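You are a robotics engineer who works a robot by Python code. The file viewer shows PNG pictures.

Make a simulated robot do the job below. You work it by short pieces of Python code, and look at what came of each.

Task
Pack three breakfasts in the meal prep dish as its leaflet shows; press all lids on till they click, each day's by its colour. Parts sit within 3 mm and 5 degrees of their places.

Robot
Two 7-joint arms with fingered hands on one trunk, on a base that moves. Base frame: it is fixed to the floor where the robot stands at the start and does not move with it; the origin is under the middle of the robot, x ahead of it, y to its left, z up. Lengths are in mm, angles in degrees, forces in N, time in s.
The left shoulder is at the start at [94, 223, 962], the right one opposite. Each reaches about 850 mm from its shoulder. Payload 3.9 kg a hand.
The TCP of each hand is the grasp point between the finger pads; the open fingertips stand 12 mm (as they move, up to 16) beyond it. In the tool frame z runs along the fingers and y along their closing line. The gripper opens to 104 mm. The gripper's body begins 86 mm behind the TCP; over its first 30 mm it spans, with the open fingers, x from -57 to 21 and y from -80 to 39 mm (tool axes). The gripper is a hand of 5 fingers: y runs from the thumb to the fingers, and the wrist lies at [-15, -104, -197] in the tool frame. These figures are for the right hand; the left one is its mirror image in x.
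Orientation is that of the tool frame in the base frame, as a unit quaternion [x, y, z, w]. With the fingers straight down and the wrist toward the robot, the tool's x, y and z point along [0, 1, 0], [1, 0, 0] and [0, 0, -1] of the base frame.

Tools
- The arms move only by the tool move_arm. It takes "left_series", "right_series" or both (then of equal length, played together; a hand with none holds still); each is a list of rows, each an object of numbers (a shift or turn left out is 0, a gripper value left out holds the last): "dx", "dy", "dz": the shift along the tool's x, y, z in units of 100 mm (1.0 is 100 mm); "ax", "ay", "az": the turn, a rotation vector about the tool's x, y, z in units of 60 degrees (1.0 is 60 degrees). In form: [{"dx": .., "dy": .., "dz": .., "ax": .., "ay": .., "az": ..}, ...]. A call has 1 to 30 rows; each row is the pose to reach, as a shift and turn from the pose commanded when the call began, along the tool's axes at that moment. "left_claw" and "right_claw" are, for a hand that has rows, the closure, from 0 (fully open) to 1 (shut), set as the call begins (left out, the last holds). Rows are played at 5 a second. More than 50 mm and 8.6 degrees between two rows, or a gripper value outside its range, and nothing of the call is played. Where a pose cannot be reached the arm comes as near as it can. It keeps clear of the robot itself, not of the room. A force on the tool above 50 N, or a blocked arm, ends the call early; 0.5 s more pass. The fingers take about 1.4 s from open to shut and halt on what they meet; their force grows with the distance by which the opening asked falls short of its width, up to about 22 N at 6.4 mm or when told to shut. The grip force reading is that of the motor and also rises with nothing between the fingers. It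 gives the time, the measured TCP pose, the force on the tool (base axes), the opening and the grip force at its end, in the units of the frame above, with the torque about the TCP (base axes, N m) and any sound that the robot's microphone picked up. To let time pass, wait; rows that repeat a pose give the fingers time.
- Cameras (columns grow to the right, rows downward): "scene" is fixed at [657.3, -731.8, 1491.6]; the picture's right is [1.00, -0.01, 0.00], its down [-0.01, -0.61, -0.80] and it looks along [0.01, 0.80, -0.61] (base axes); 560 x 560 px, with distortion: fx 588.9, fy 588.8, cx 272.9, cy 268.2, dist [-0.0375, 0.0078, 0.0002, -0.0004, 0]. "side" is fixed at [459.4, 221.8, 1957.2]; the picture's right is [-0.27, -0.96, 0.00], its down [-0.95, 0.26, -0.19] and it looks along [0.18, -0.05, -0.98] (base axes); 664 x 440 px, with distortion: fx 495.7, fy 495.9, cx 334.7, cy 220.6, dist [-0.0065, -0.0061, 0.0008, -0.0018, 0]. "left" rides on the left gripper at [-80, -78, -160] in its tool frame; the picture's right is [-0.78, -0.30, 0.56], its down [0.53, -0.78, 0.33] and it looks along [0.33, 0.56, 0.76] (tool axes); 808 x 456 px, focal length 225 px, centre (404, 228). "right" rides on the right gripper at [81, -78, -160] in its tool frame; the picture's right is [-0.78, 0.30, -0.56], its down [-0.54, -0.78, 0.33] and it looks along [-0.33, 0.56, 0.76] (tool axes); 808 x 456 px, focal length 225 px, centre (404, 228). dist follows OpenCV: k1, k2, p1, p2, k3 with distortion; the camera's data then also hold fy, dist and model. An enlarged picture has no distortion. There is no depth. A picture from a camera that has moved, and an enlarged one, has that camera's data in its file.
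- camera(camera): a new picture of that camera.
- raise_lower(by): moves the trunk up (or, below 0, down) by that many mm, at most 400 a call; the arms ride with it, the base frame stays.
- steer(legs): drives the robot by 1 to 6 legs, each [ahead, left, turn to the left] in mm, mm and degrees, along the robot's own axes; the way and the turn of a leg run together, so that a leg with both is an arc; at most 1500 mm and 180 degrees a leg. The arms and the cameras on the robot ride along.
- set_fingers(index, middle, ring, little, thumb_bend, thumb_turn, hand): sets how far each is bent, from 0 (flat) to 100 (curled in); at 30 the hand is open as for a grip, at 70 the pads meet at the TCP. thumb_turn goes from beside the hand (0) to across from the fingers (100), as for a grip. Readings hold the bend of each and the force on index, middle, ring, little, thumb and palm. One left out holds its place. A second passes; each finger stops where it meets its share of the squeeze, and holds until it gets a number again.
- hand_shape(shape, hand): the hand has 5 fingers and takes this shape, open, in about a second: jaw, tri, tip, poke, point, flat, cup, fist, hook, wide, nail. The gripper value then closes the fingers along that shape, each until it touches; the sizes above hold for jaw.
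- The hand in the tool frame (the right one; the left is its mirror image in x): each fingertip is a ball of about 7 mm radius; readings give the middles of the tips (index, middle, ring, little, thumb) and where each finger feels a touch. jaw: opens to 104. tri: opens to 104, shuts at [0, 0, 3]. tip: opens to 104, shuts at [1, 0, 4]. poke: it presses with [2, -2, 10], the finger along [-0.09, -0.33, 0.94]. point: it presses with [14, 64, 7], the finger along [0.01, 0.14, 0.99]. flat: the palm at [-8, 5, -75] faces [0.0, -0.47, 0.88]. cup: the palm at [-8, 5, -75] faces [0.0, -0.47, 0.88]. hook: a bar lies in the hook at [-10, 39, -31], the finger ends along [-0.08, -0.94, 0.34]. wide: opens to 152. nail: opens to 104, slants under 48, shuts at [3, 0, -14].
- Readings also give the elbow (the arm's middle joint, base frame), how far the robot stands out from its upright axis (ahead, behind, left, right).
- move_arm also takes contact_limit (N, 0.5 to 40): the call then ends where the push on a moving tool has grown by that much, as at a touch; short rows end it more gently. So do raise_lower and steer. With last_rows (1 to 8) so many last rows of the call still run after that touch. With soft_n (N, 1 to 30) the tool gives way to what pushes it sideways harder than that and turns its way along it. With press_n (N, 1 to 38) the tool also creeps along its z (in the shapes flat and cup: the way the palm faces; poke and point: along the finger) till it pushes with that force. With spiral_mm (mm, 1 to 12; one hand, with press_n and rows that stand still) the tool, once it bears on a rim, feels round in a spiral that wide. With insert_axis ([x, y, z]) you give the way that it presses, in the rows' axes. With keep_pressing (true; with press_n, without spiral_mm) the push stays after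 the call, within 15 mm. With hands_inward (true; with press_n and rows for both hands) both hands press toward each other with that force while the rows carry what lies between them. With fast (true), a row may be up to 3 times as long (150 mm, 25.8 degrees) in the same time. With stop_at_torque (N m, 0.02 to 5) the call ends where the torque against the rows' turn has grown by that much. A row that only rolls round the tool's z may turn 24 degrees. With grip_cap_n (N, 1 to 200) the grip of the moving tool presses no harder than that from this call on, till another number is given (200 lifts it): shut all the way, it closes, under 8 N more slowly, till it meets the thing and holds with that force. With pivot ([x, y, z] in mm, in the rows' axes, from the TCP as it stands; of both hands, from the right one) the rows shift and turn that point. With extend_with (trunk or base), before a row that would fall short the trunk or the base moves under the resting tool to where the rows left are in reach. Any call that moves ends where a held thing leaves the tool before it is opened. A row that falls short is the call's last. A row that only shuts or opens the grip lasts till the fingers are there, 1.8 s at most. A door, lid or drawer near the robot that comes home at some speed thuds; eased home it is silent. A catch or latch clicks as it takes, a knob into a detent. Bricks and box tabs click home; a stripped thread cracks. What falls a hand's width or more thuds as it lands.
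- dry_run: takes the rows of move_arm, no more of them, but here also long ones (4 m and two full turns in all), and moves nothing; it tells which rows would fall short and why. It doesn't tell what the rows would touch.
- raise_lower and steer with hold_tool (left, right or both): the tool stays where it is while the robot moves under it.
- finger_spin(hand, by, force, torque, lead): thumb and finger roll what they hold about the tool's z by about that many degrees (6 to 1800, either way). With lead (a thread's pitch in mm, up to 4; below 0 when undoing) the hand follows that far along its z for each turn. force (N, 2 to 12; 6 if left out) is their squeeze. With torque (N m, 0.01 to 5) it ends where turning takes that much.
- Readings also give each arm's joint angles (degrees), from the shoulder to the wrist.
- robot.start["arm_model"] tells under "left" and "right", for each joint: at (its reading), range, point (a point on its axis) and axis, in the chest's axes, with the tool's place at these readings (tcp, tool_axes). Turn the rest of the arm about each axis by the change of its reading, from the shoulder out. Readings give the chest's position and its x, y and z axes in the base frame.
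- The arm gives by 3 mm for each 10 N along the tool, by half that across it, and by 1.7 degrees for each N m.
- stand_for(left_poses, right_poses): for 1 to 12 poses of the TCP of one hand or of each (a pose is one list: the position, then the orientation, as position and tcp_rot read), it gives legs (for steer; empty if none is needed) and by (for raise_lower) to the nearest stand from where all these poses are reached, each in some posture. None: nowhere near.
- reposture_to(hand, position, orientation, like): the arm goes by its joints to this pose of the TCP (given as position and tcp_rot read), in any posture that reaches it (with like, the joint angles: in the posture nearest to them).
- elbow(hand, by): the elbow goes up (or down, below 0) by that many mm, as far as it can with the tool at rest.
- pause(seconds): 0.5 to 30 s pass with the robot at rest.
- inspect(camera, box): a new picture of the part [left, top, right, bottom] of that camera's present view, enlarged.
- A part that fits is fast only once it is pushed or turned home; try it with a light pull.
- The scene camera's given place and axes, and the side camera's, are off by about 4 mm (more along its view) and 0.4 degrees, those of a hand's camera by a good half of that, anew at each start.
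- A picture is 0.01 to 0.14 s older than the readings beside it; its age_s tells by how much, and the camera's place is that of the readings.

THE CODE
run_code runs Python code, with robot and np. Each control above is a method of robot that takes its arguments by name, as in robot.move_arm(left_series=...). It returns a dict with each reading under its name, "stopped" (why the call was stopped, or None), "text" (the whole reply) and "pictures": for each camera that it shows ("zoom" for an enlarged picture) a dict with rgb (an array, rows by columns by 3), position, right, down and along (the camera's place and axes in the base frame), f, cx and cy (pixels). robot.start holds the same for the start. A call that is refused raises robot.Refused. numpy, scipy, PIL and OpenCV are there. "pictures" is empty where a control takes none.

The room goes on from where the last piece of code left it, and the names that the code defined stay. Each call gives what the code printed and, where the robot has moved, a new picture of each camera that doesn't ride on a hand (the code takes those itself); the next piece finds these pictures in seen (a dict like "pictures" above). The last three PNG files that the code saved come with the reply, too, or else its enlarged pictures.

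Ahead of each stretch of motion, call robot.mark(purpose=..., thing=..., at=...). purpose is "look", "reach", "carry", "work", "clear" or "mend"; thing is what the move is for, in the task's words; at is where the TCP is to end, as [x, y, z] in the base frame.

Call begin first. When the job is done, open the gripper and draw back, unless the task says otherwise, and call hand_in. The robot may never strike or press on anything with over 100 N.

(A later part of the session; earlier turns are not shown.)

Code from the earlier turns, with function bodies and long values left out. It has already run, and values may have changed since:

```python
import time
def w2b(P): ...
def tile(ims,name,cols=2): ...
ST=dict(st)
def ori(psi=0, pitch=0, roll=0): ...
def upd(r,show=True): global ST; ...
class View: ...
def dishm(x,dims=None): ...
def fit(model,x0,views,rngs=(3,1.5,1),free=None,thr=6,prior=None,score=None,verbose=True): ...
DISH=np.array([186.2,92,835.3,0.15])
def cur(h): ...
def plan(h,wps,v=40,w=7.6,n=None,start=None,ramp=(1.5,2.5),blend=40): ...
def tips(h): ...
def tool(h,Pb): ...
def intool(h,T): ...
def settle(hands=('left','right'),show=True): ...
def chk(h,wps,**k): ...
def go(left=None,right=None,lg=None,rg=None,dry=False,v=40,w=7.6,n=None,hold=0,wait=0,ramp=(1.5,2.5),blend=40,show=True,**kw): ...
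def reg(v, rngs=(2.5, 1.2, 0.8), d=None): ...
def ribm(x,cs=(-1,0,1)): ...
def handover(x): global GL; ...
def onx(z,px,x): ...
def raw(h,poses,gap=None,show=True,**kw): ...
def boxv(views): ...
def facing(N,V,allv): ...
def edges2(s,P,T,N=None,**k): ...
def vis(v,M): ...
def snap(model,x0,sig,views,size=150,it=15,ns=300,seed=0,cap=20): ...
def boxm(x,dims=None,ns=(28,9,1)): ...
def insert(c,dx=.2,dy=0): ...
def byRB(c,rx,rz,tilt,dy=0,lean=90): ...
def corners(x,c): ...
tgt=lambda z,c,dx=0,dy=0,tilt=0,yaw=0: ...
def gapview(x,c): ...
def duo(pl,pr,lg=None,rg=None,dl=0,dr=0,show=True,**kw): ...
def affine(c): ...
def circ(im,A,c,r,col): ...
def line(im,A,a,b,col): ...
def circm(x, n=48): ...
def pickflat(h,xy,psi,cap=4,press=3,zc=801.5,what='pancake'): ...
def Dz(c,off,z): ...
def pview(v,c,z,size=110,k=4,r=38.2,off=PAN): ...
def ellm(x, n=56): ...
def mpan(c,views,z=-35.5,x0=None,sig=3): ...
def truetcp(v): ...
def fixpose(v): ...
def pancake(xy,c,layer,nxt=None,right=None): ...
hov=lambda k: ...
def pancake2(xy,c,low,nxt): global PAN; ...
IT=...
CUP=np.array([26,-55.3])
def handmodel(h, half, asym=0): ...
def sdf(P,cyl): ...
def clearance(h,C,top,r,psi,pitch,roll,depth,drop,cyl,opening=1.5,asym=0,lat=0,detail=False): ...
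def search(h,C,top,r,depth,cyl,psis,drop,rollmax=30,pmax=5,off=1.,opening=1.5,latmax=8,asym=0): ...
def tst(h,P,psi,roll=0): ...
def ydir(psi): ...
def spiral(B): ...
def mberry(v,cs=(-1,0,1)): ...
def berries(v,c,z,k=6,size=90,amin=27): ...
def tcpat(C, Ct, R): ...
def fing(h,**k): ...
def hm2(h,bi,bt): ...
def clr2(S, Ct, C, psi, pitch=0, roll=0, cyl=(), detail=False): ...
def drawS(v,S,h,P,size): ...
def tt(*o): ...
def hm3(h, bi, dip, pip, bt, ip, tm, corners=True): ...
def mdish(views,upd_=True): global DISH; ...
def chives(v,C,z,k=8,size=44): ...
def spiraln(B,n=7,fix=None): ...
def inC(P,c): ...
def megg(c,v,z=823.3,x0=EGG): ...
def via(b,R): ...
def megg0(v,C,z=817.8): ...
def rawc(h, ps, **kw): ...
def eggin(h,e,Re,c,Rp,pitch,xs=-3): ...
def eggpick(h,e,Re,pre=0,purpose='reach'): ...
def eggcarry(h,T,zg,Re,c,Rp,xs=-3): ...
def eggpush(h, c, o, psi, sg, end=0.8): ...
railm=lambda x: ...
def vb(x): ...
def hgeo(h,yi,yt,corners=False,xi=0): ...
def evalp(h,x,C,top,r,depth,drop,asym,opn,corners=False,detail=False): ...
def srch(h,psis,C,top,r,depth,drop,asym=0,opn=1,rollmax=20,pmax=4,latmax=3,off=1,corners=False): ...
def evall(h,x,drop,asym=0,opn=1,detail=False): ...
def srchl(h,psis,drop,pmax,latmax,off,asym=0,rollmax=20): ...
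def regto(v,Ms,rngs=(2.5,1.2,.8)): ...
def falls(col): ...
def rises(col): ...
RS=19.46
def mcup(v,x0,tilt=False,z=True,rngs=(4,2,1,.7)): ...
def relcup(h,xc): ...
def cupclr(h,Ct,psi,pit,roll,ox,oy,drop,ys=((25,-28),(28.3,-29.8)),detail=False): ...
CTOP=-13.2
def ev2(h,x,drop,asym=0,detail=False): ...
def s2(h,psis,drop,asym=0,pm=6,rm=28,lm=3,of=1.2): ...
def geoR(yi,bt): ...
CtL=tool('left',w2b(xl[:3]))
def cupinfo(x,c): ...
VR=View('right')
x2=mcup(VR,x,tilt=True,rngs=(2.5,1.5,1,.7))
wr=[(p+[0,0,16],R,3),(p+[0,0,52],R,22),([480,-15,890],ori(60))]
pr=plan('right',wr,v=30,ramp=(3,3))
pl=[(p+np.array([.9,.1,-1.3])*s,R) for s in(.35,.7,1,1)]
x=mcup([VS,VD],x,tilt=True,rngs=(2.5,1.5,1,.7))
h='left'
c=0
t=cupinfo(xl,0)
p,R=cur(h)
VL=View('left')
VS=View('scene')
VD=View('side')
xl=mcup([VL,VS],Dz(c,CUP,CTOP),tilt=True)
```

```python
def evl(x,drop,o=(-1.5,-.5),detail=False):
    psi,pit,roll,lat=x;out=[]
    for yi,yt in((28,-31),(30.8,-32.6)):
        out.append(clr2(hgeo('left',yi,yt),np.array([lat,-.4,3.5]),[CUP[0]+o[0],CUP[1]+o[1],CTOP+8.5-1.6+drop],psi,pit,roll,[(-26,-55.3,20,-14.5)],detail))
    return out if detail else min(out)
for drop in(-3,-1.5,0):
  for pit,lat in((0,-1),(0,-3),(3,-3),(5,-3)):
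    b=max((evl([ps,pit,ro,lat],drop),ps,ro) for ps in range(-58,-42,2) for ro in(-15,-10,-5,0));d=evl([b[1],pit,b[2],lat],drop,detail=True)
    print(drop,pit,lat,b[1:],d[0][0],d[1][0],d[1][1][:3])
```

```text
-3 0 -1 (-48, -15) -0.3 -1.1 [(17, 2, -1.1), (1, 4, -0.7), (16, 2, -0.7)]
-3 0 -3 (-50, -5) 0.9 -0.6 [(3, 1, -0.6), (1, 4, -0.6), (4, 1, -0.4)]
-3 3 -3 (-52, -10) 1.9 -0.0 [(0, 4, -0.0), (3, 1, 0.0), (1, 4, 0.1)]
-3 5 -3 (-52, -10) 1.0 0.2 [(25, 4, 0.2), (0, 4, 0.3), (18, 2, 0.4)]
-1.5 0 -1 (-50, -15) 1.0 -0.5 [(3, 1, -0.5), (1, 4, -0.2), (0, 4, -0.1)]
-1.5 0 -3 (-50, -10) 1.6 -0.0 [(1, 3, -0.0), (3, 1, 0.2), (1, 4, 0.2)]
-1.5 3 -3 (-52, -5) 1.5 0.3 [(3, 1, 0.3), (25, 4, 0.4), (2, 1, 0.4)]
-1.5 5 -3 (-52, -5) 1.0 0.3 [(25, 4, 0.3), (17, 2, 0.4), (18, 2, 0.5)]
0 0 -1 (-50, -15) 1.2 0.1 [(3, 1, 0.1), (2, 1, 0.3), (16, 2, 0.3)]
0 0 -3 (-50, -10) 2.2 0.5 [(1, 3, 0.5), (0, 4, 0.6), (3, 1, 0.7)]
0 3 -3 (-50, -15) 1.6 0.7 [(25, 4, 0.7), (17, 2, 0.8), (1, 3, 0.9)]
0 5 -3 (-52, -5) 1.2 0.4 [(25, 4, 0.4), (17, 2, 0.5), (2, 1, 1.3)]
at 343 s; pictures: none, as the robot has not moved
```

```python
CL=np.array([-2.8,-.5,3.5]);Rl=ori(-35,0,-8);L=IT['l2'];p,R=cur(h)
Tl=tcpat([L[0],L[1],797.3],CL,Rl)
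robot.mark(purpose='reach',thing='white cup lid',at=list(w2b(Tl)))
w=[(p+[-4,3,20],R,12),(Tl+[35,-28,70],Rl,40),(Tl+[0,0,16],Rl)];chk(h,w)
raw(h,plan(h,w,ramp=(2,3.5)),gap=60)
time.sleep(.6);VL=View('left');VD=View('side');VS=View('scene')
def cups(v,cs=(-1,0,1)):
    out={}
    for c in cs:
        x,_=fit(circm,np.r_[Dz(c,CUP+[-1.3,-.3],CTOP),RS],v,rngs=(2.5,1.5,1,.7),score=falls,free=[0,1],verbose=False);out[c]=x[:3];print('cup',c,np.round(inC(x[:3],c)[:2]-CUP,2).tolist())
    return out
CP=cups([VD]);cups([VS],(-1,0))
fixpose(VL);xL,_=fit(circm,np.r_[L[:4]],[VL],rngs=(2.5,1.5,.8),free=[0,1,3]);print(cur(h)[0]-Tl)
tile([VL.look(L[:3],90,circm(xL)[0])['shown'],VD.look(Dz(0,CUP,-10),330)],'a.png')
```

```text
left [(118, 26), (117, 27), (114, 30), (111, 33), (107, 37), (102, 41), (97, 47), (92, 52), (85, 59), (77, 65), (72, 66), (70, 67)] [ 72  45 -80  70  96 -45 -17] elbow [-267.7  -75.6 1067.7]
t 346.5 stopped: None {}
  left [-69.6 263.2 815.7] [-35.    0.1  -8.1] F [0.3 0.1 0.9] gap 58.7 grip 0.0 ff [0.0, 0.0, 0.0, 0.0, 0.0, 0.0] q [ 73  46 -82  71  97 -44 -16]
cup -1 [-1.47, -0.63]
cup 0 [-1.89, 0.29]
cup 1 [-1.25, 0.13]
cup -1 [-1.49, -0.8]
cup 0 [-1.94, 0.01]
reg left [-0.9 -0.2 -0.4] [0.04, 0.02, -0.01] 49 0.08
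[-65.09, 261.46, 798.69, 24.02] [('left', 48, 0.11)]
[-2.4  0.3 15.2]
at 347 s; pictures: scene, side, a.png
```

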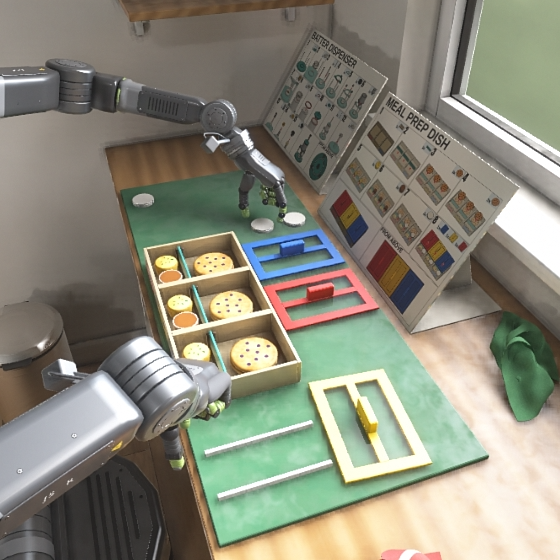

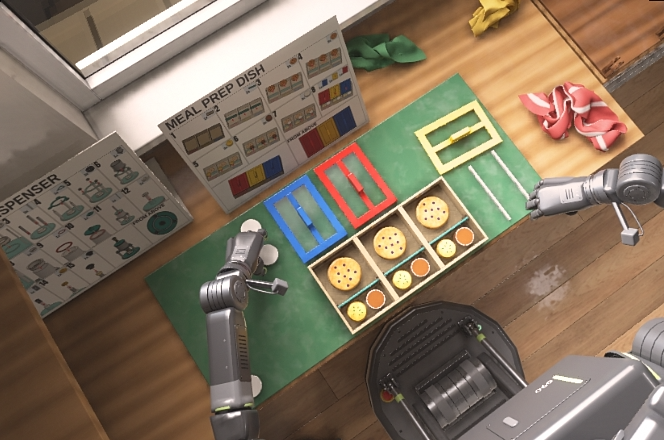

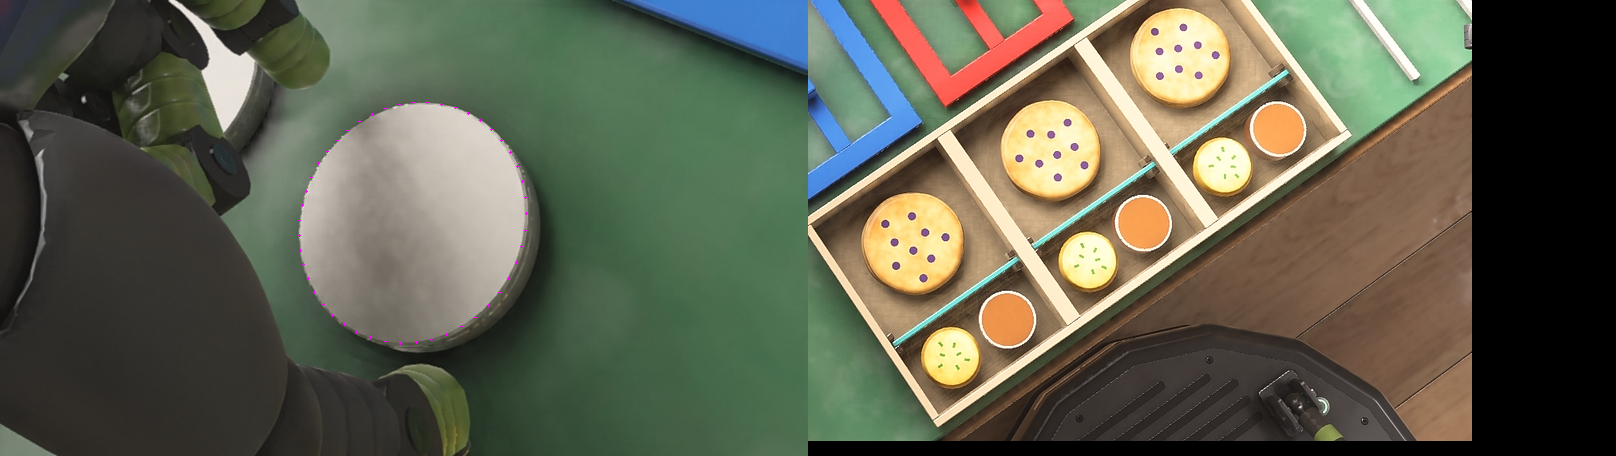

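```python
def lidpick(xy,Rl):
    h='left';T=tcpat([xy[0],xy[1],797.3],CL,Rl)
    go(**{h:[(T+[0,0,9],Rl,2),(T+[0,0,.8],Rl)]},v=6,ramp=(1,1),contact_limit=4,show=False)
    assert cur(h)[0][2]<T[2]+4,cur(h)[0]
    r=go(**{h:[]},n=3,press_n=2,show=False);print('on the mat at',cur(h)[0]-T,r[h+'_mean force'])
    r=go(**{h:[],'lg':0},n=5,grip_cap_n=3,press_n=2);print(ST[h+'_fingertips'])
    return r
def mlid(vs,x0,tilt=True,z=True,rngs=(2.5,1.5,1,.7)):
    x,E=fit(circm,np.r_[x0[:3],24.1,(x0[4:6] if len(x0)>4 else [0,0])],vs,rngs=rngs,free=[0,1]+([2] if z else [])+([4,5] if tilt else []));return x
r=lidpick(xL,Rl)
time.sleep(.2);VL=View('left');VS=View('scene');fixpose(VL);xL=mlid([VL,VS],xL[:3]);relcup(h,xL)
tile([VL.look(xL[:3],100,circm(xL)[0])['shown'],VS.look(xL[:3],100,circm(xL)[0])['shown']],'a.png')
```

```text
>> ['left_mean force: [0.26, 0.16, 0.7]', 'left_touch: [-, -, -, -, [6.5, -41.1, 11.0]]']
on the mat at [ 3.  -0.3  0.5] [0.26, 0.16, 0.7]
t 350.1 stopped: None {}
  left [-64.8 263.4 801. ] [-35.   -0.1  -7.6] F [ 0.2 -0.1  2. ] gap 43.7 grip 2.9 ff [3.7, 0.0, 0.1, 0.0, 3.9, 0.0] q [ 72  45 -83  70  96 -43 -16]
  >> ['left_mean force: [-0.42, 0.01, 2.82]', 'left_touch: [[1.1, 23.0, 6.4], -, -, -, [1.8, -28.1, 5.2]]']
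[[0.6, 26.6, 3.7], [8.6, -4.0, -50.5], [26.0, -6.6, -58.6], [37.1, -7.6, -65.2], [0.4, -31.4, 2.2]]
reg left [-0.9  0.1 -0.4] [0.05, 0.01, -0.01] 44 0.11
[-65.62, 260.88, 798.93, 24.1, -0.43, 0.43] [('left', 48, 0.15), ('scene', 46, 0.2)]
cup in tool [-2.5 -1.8  2.4] ball depths [1.9 0.1] mid offset [-2.7  1.2]
at 350 s; pictures: scene, side, a.png
```

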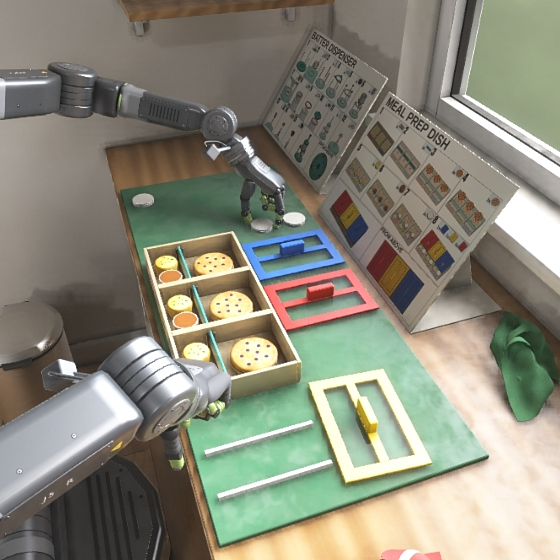

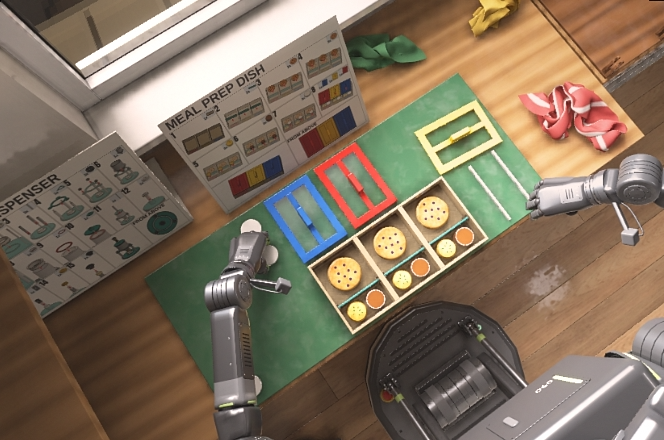

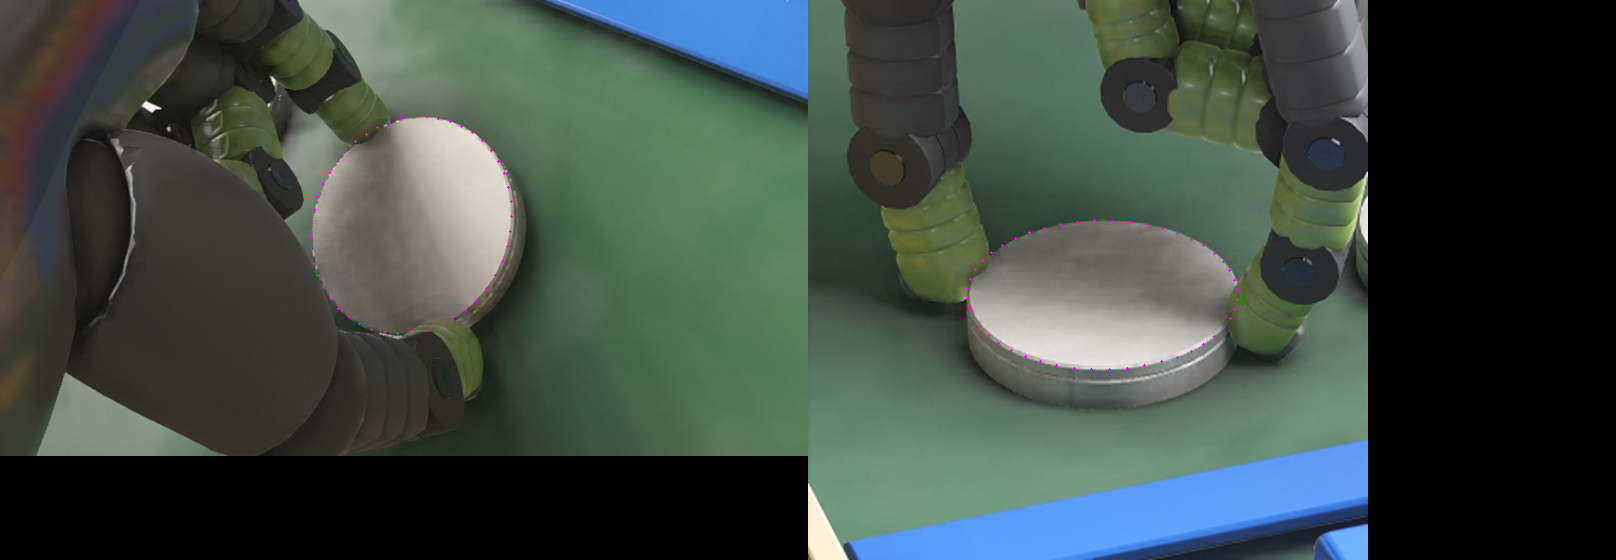

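```python
p,R=cur(h);c=0
robot.mark(purpose='carry',thing='white lid onto the TUE cup',at=list(w2b(CP[0]+[0,0,9])))
r=raw(h,[(p+[0,0,z],R) for z in(2,6,12,15)],gap=0,grip_cap_n=2.3)
time.sleep(.2);VL=View('left');VS=View('scene');fixpose(VL);xL=mlid([VL,VS],intool(h,[-2.5,-1.8,2.4]));relcup(h,xL);print(ST[h+'_fingertips'])
tile([VL.look(xL[:3],100,circm(xL)[0])['shown'],VS.look(xL[:3],100,circm(xL)[0])['shown']],'a.png')
```

```text
t 351.2 stopped: None {}
  left [-65.  263.8 815.1] [-35.   -0.1  -7.6] F [-0.6  0.2  0.4] gap 41.9 grip 2.4 ff [2.7, 0.0, 0.0, 0.1, 2.7, 0.0] q [ 73  45 -82  71  96 -44 -15]
  >> ['left_touch: [[-0.1, 21.6, 4.8], -, -, -, [0.4, -26.6, 3.9]]']
reg left [-0.  -0.1  0.1] [-0.0, 0.0, -0.03] 29 0.1
[-63.26, 260.83, 813.35, 24.1, -0.33, 0.44] [('left', 47, 0.1), ('scene', 45, 0.09)]
cup in tool [-2.9 -1.6  2.8] ball depths [ 1.9 -0.2] mid offset [-2.8  1.2]
[[0.0, 27.0, 4.3], [7.9, -4.5, -51.9], [24.6, -5.9, -59.7], [36.0, -7.0, -66.3], [0.4, -31.4, 2.2]]
at 351 s; pictures: scene, side, a.png
```

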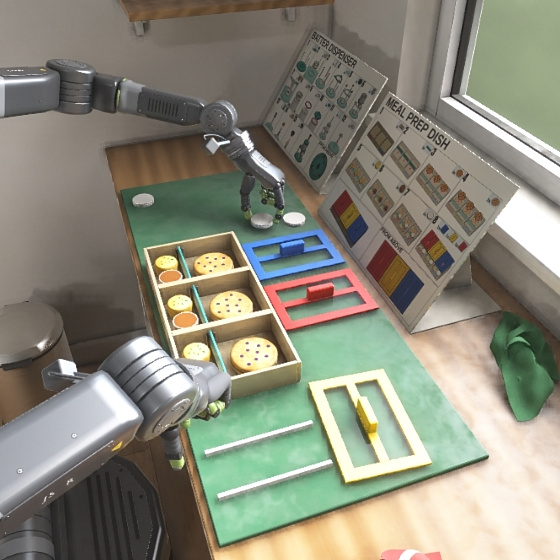

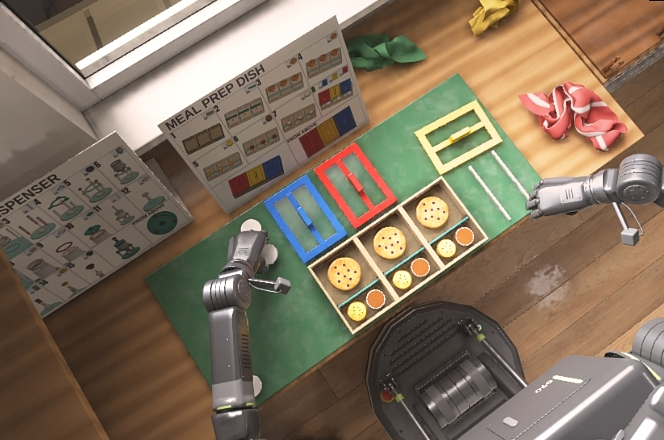

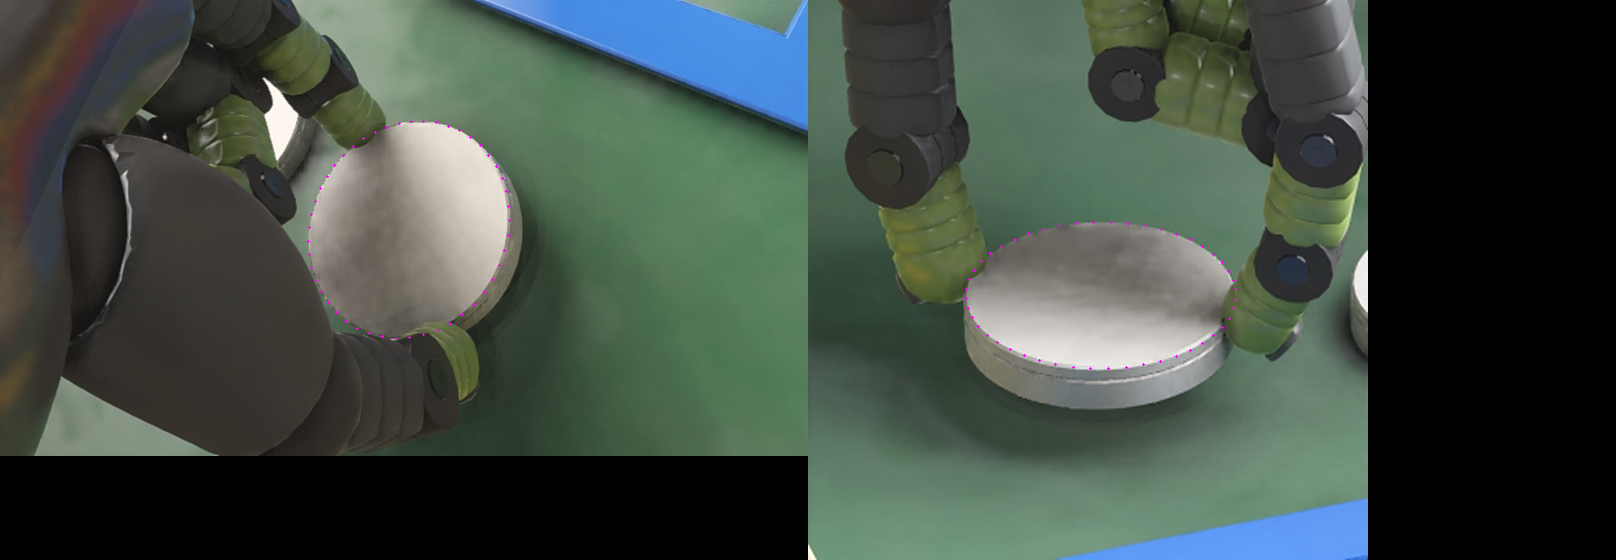

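```python
def lidtool(x0):
    v=View('left');x,_=fit(circm,np.r_[x0[:3],24.1,x0[4:6]],[v],rngs=(1.2,.8,.7),free=[0,1,2,4,5],verbose=False);t=tool('left',w2b(x[:3]));print(ST['time_s'],np.round(t,2).tolist(),np.round(x[4:6],2).tolist());return v,x
v0,x_=lidtool(xL);z0=v0.look(xL[:3],70)
r=robot.pause(seconds=1.0);upd(r,False);print(r['left_finger_gap'],r['left_finger forces'],r['left_touch'])
v1,x_=lidtool(xL);z1=v1.look(xL[:3],70)
tile([z0,z1],'a.png')
```

```text
351.2 [-2.74, -1.28, 3.06] [-1.01, 1.54]
41.9 [2.7, 0.0, 0.0, 0.0, 2.7, 0.0] [[0.9, 22.4, 4.2], None, None, None, [-0.3, -26.2, 4.3]]
352.2 [-2.7, -1.18, 3.27] [-0.97, 1.5]
at 352 s; pictures: scene, side, a.png
```

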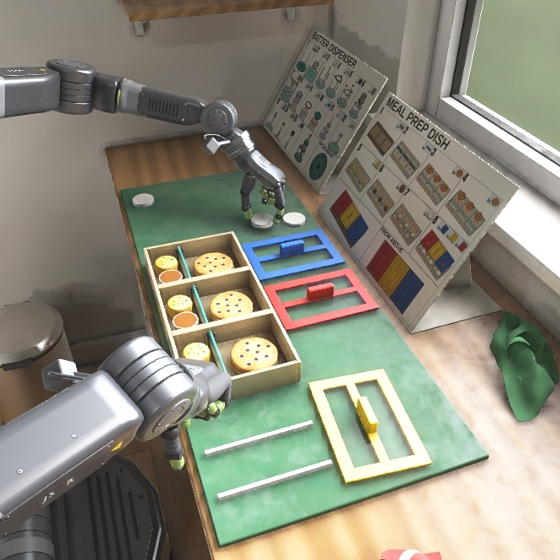

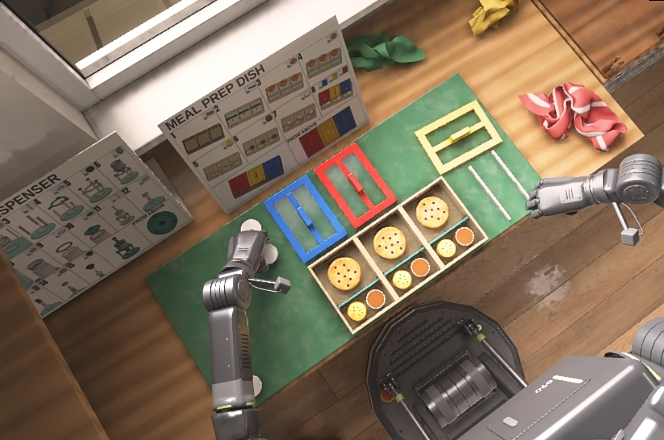

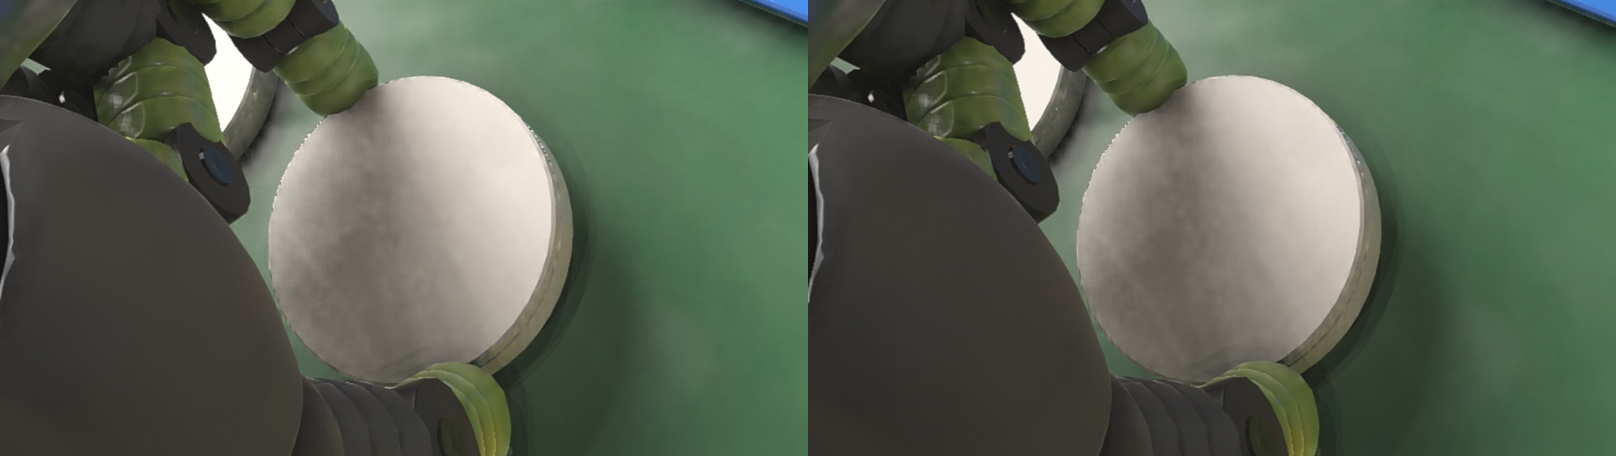

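```python
Ct=np.array([-2.9,-1.6,2.8]);Rp=ori(-50,0,-7.6);settle(('left',),False);p,R=cur(h)
Th=tcpat(CP[c]+[0,0,8.5+14],Ct,Rp)
w=[(p+[10,-10,48],R,28),(Th+[0,0,20],Rp,14),(Th,Rp)];chk(h,w)
r=raw(h,plan(h,w,v=34,ramp=(2.5,4)));assert not r['stopped']
time.sleep(.5);VL=View('left');VS=View('scene');fixpose(VL);xL=mlid([VL,VS],intool(h,Ct));relcup(h,xL);print('lid over cup',xL[:3]-CP[c]-[0,0,8.5])
tile([VL.look(xL[:3],120,circm(xL)[0])['shown'],VS.look(xL[:3],110,circm(xL)[0])['shown']],'a.png')
```

```text
left [(73, 65), (79, 65), (87, 57), (94, 50), (100, 44), (105, 39), (109, 34), (113, 31), (116, 28), (118, 26), (118, 26), (118, 26)] [ 72  30 -88 118  50 -57  45] elbow [-200.   -33.3 1045.6]
t 355.7 stopped: None {}
  left [209.4  37.7 847.4] [-49.7   0.2  -7.6] F [ 0.6  0.5 -0.9] gap 41.8 grip 2.4 ff [2.6, 0.1, 0.0, 0.0, 2.7, 0.1] q [ 74  30 -91 119  50 -56  48]
  >> ['left_touch: [[0.3, 21.9, 4.3], -, -, -, [0.4, -25.3, 3.1]]']
reg left [-0.5  0.2  0.2] [0.02, -0.03, -0.05] 122 0.19
[208.7, 35.12, 844.67, 24.1, -0.53, 0.17] [('left', 47, 0.1), ('scene', 44, 0.11)]
cup in tool [-2.4 -1.3  3.1] ball depths [ 1.5 -0.5] mid offset [-2.4  1.3]
lid over cup [ 0.7 -0.8 13.6]
at 356 s; pictures: scene, side, a.png
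```

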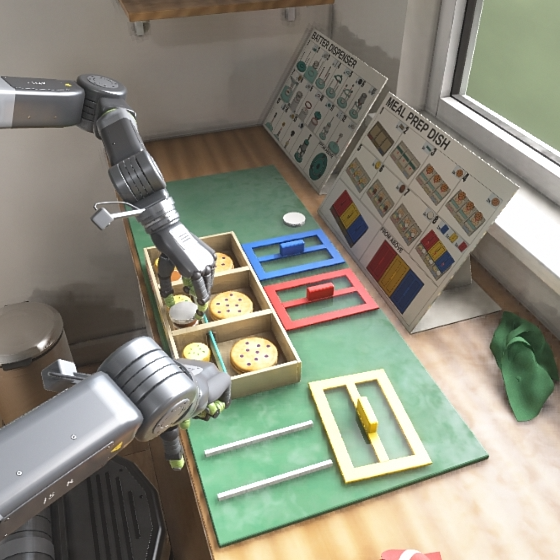

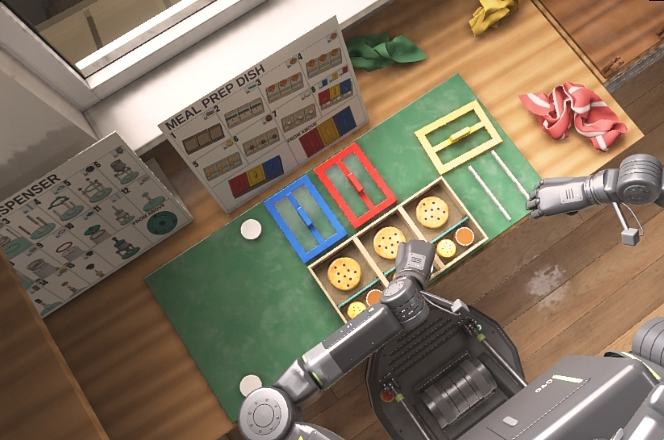

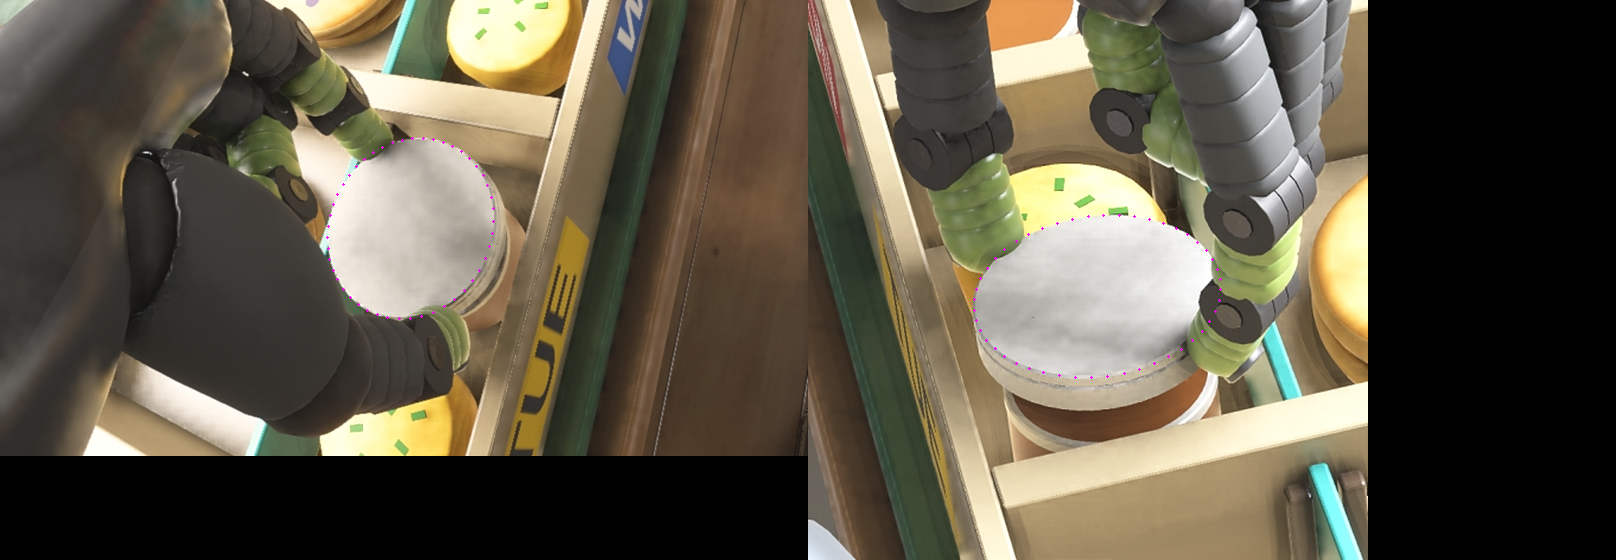

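```python
def lidstate(c,vs=None):
    global VL,VS,xL
    time.sleep(.35);VL=View('left');VS=View('scene');fixpose(VL);xL=mlid([VL,VS] if vs is None else [VL],intool('left',Ct));e=xL[:3]-CP[c]-[0,0,8.5];print('lid over cup',np.round(e,2).tolist());return e
Ct=tool(h,w2b(xL[:3]));p,R=cur(h);e=xL[:3]-CP[c]-[0,0,8.5]
r=raw(h,plan(h,[(p-[e[0],e[1],4],R,1),(p-e+[0,0,1.2],R)],v=4,ramp=(1,1.5)),contact_limit=2.5)
e=lidstate(c)
tile([VL.look(xL[:3],120,circm(xL)[0])['shown'],VS.look(xL[:3],110,circm(xL)[0])['shown']],'a.png')
```

```text
t 357.0 stopped: None {}
  left [206.4  40.1 834.7] [-49.7   0.2  -7.6] F [-0.4  0.3  0.5] gap 41.8 grip 1.6 ff [2.6, 0.0, 0.0, 0.1, 2.6, 0.0] q [ 72  31 -91 118  48 -55  47]
  >> ['left_touch: [[-0.6, 22.1, 3.6], -, -, -, [0.2, -26.3, 4.0]]']
reg left [0.3 0.5 1.4] [-0.04, -0.08, -0.04] 116 0.19
[206.62, 36.25, 831.93, 24.1, -0.58, 0.15] [('left', 47, 0.09), ('scene', 43, 0.11)]
lid over cup [-1.42, 0.31, 0.84]
at 357 s; pictures: scene, side, a.png
```

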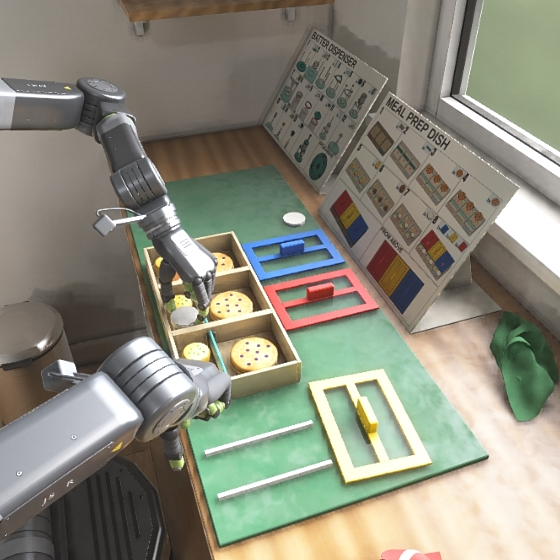

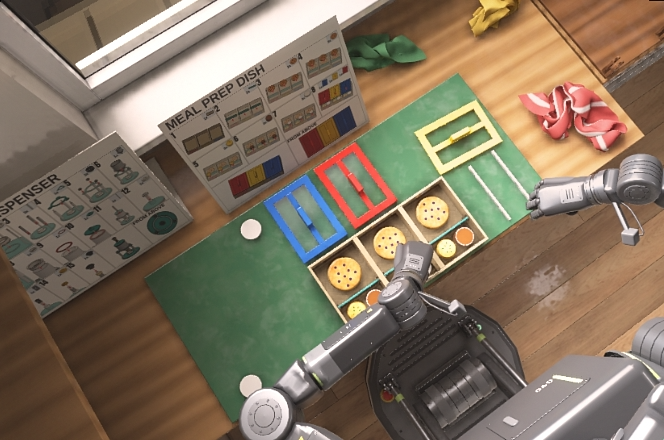

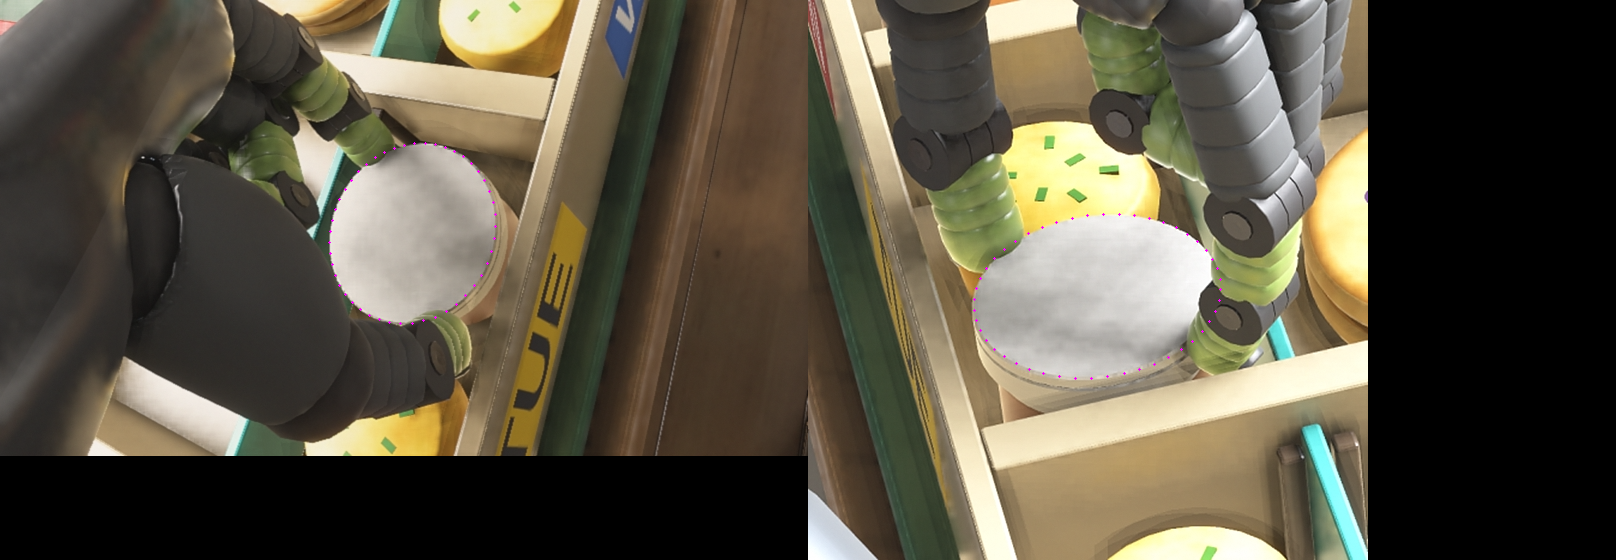

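```python
p,R=cur(h);d=np.array([-e[0],-e[1],0])
r=raw(h,[(p+d*s-[0,0,z],R) for s,z in((.6,0),(1,0),(1,.8),(1,1.8),(1,2.8),(1,3.8),(1,3.8))],contact_limit=2)
e=lidstate(c)
tile([VL.look(xL[:3],120,circm(xL)[0])['shown'],VS.look(xL[:3],110,circm(xL)[0])['shown']],'a.png')
```

```text
t 358.6 stopped: None {}
  left [207.8  39.  832.2] [-49.7   0.2  -7.6] F [ 0.3 -0.2 -0.1] gap 41.8 grip 2.4 ff [2.7, 0.0, 0.0, 0.1, 2.7, 0.0] q [ 72  30 -91 117  48 -55  47]
  >> ['left_touch: [[0.2, 21.7, 4.4], -, -, -, [-0.2, -25.5, 4.2]]']
reg left [ 0.7 -0.4 -0.3] [-0.03, 0.02, -0.08] 116 0.19
[208.25, 36.66, 828.64, 24.1, -0.62, -0.29] [('left', 47, 0.08), ('scene', 39, 0.09)]
lid over cup [0.21, 0.72, -2.45]
at 359 s; pictures: scene, side, a.png
```

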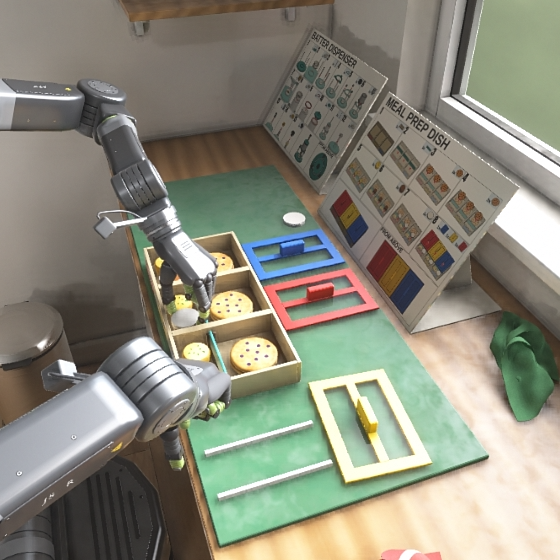

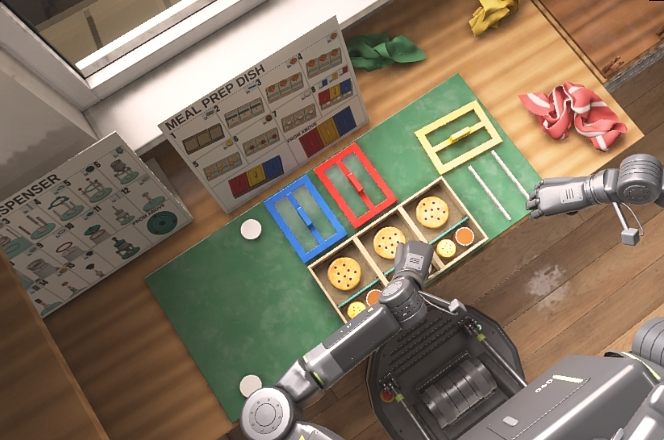

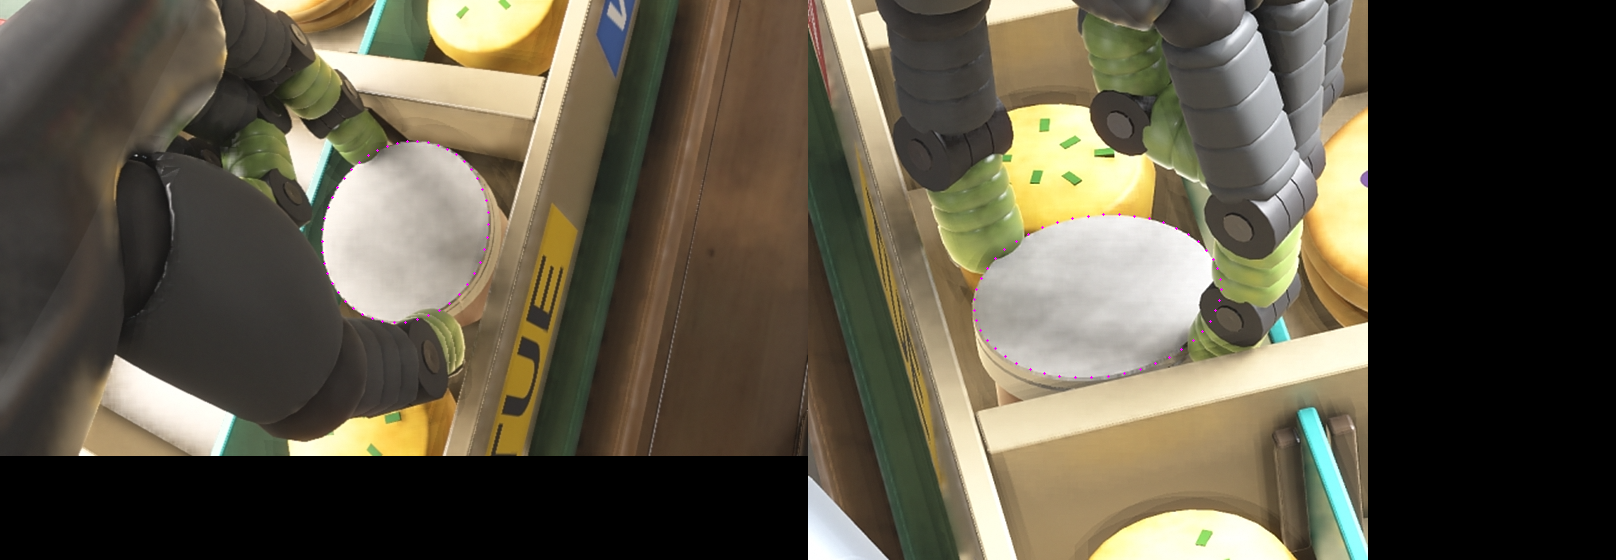

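```python
p,R=cur(h)
robot.mark(purpose='work',thing='press the white lid on the TUE cup',at=list(w2b(CP[c]+[0,0,13])))
r=rawc(h,[(p+[0,0,z],R) for z in(0,0,2,7,14)],gap=49.5)
p,R=cur(h);Rq_=ori(-50,0,-4);q=tcpat(CP[c]+[0,0,8.5+6],[0,0,3.5],Rq_)+[0,0,2]
r=raw(h,plan(h,[(q,Rq_)],n=4),gap=0,grip_cap_n=12);print(r[h+'_fingertips'])
time.sleep(.4);VL=View('left');VS=View('scene');fixpose(VL);xL=mlid([VL,VS],CP[c]+[0,0,5]);print(xL[:3]-CP[c],tips(h)[[0,4]]-xL[:3])
tile([VL.look(xL[:3],120,circm(xL)[0])['shown'],VS.look(xL[:3],110,circm(xL)[0])['shown']],'a.png')
```

```text
t 360.7 stopped: None {}
  left [208.   39.5 847.1] [-49.7   0.2  -7.6] F [ 0.4  0.3 -0.4] gap 52.1 grip 0.1 ff [0.1, 0.0, 0.0, 0.0, 0.0, 0.1] q [ 74  30 -90 118  50 -56  47]
t 362.0 stopped: None {}
  left [209.   36.2 844.1] [-50.   -0.1  -4. ] F [-0.1  0.4  0.4] gap 13.7 grip 0.1 ff [0.0, 0.0, 0.0, 0.0, 0.1, 0.0] q [ 74  29 -91 120  46 -60  49]
[[0.1, 13.8, 5.5], [9.0, -3.8, -47.8], [24.4, -7.1, -55.3], [36.5, -7.9, -62.7], [0.5, -16.8, 3.5]]
reg left [ 0.5 -0.  -0.3] [-0.05, -0.03, -0.04] 116 0.19
[208.15, 36.18, 826.66, 24.1, -1.25, -0.38] [('left', 44, 0.09), ('scene', 46, 0.12)]
[0.1 0.2 4.1] [[ 10.6   8.4  11. ]
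 [-13.2 -10.8  13.1]]
at 362 s; pictures: scene, side, a.png
```

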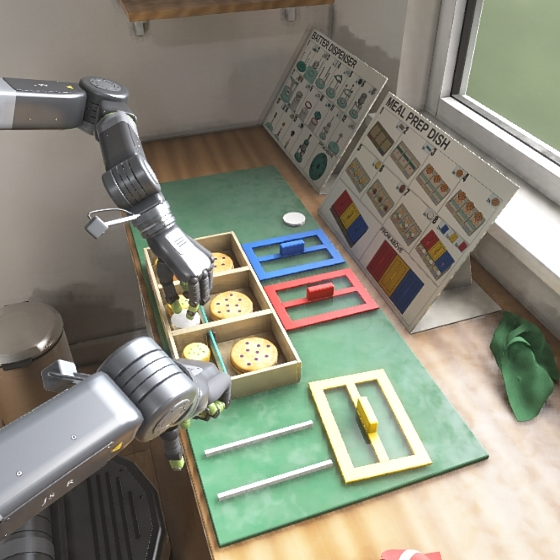

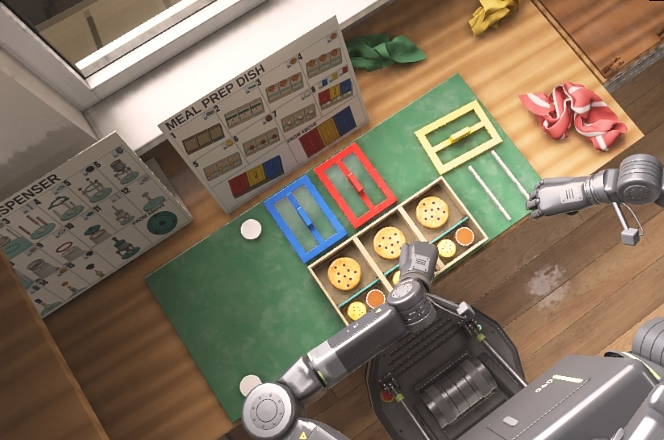

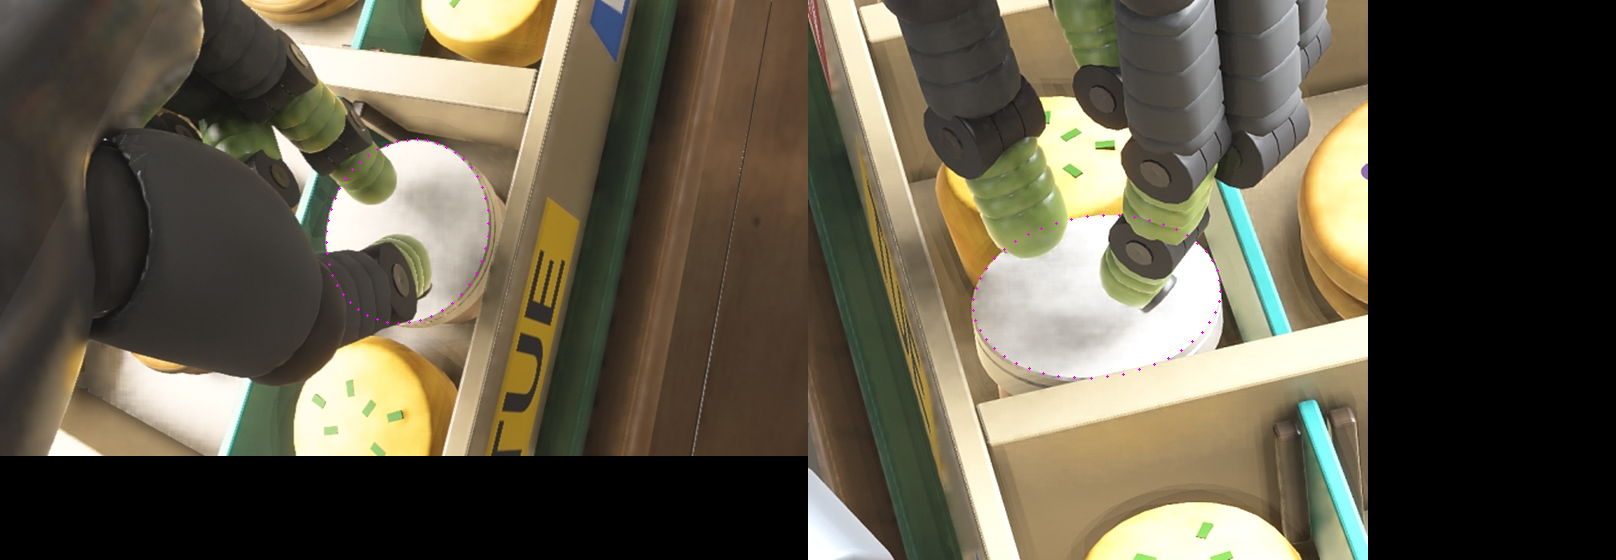

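```python
p,R=cur(h);m=tips(h)[[0,4]].mean(0)-xL[:3];q=p-[m[0]*.6,m[1]*.6,2]
r=raw(h,[(q,R)]*8,press_n=15);print(r[h+'_fingertips']);print([l for l in r['text'].split('\n') if 'sound' in l or 'click' in l or 'heard' in l])
VL=View('left');VS=View('scene');fixpose(VL);xL=mlid([VL,VS],xL[:3]-[0,0,.7]);print(xL[:3]-CP[c],tips(h)[[0,4]]-xL[:3])
tile([VL.look(xL[:3],120,circm(xL)[0])['shown'],VS.look(xL[:3],110,circm(xL)[0])['shown']],'a.png')
```

```text
t 364.3 stopped: None {'heard': 'snap'}
  left [211.3  36.6 838. ] [-50.2   0.1  -4.1] F [-2.2 -1.  16.2] gap 0.0 grip 12.5 ff [0.0, 0.1, 0.0, 0.0, 20.3, 0.0] q [ 73  28 -92 119  45 -59  48]
  >> ['left_mean force: [-2.19, 2.27, 14.01]', 'left_touch: [-, -, -, -, [-1.6, -9.4, 10.8]]', 'heard: snap']
[[-0.9, 2.9, 3.9], [8.5, -3.4, -53.4], [24.7, -5.9, -61.6], [36.8, -6.6, -66.6], [0.8, -8.3, 4.3]]
['heard: snap']
reg left [-0.5  0.4  0.2] [0.03, -0.01, -0.05] 116 0.2
[208.85, 36.27, 825.46, 24.1, -0.9, -0.06] [('left', 43, 0.07), ('scene', 41, 0.14)]
[0.8 0.3 2.9] [[ 5.   1.3  7.4]
 [-4.6 -4.6  6.9]]
at 365 s; pictures: scene, side, a.png
```

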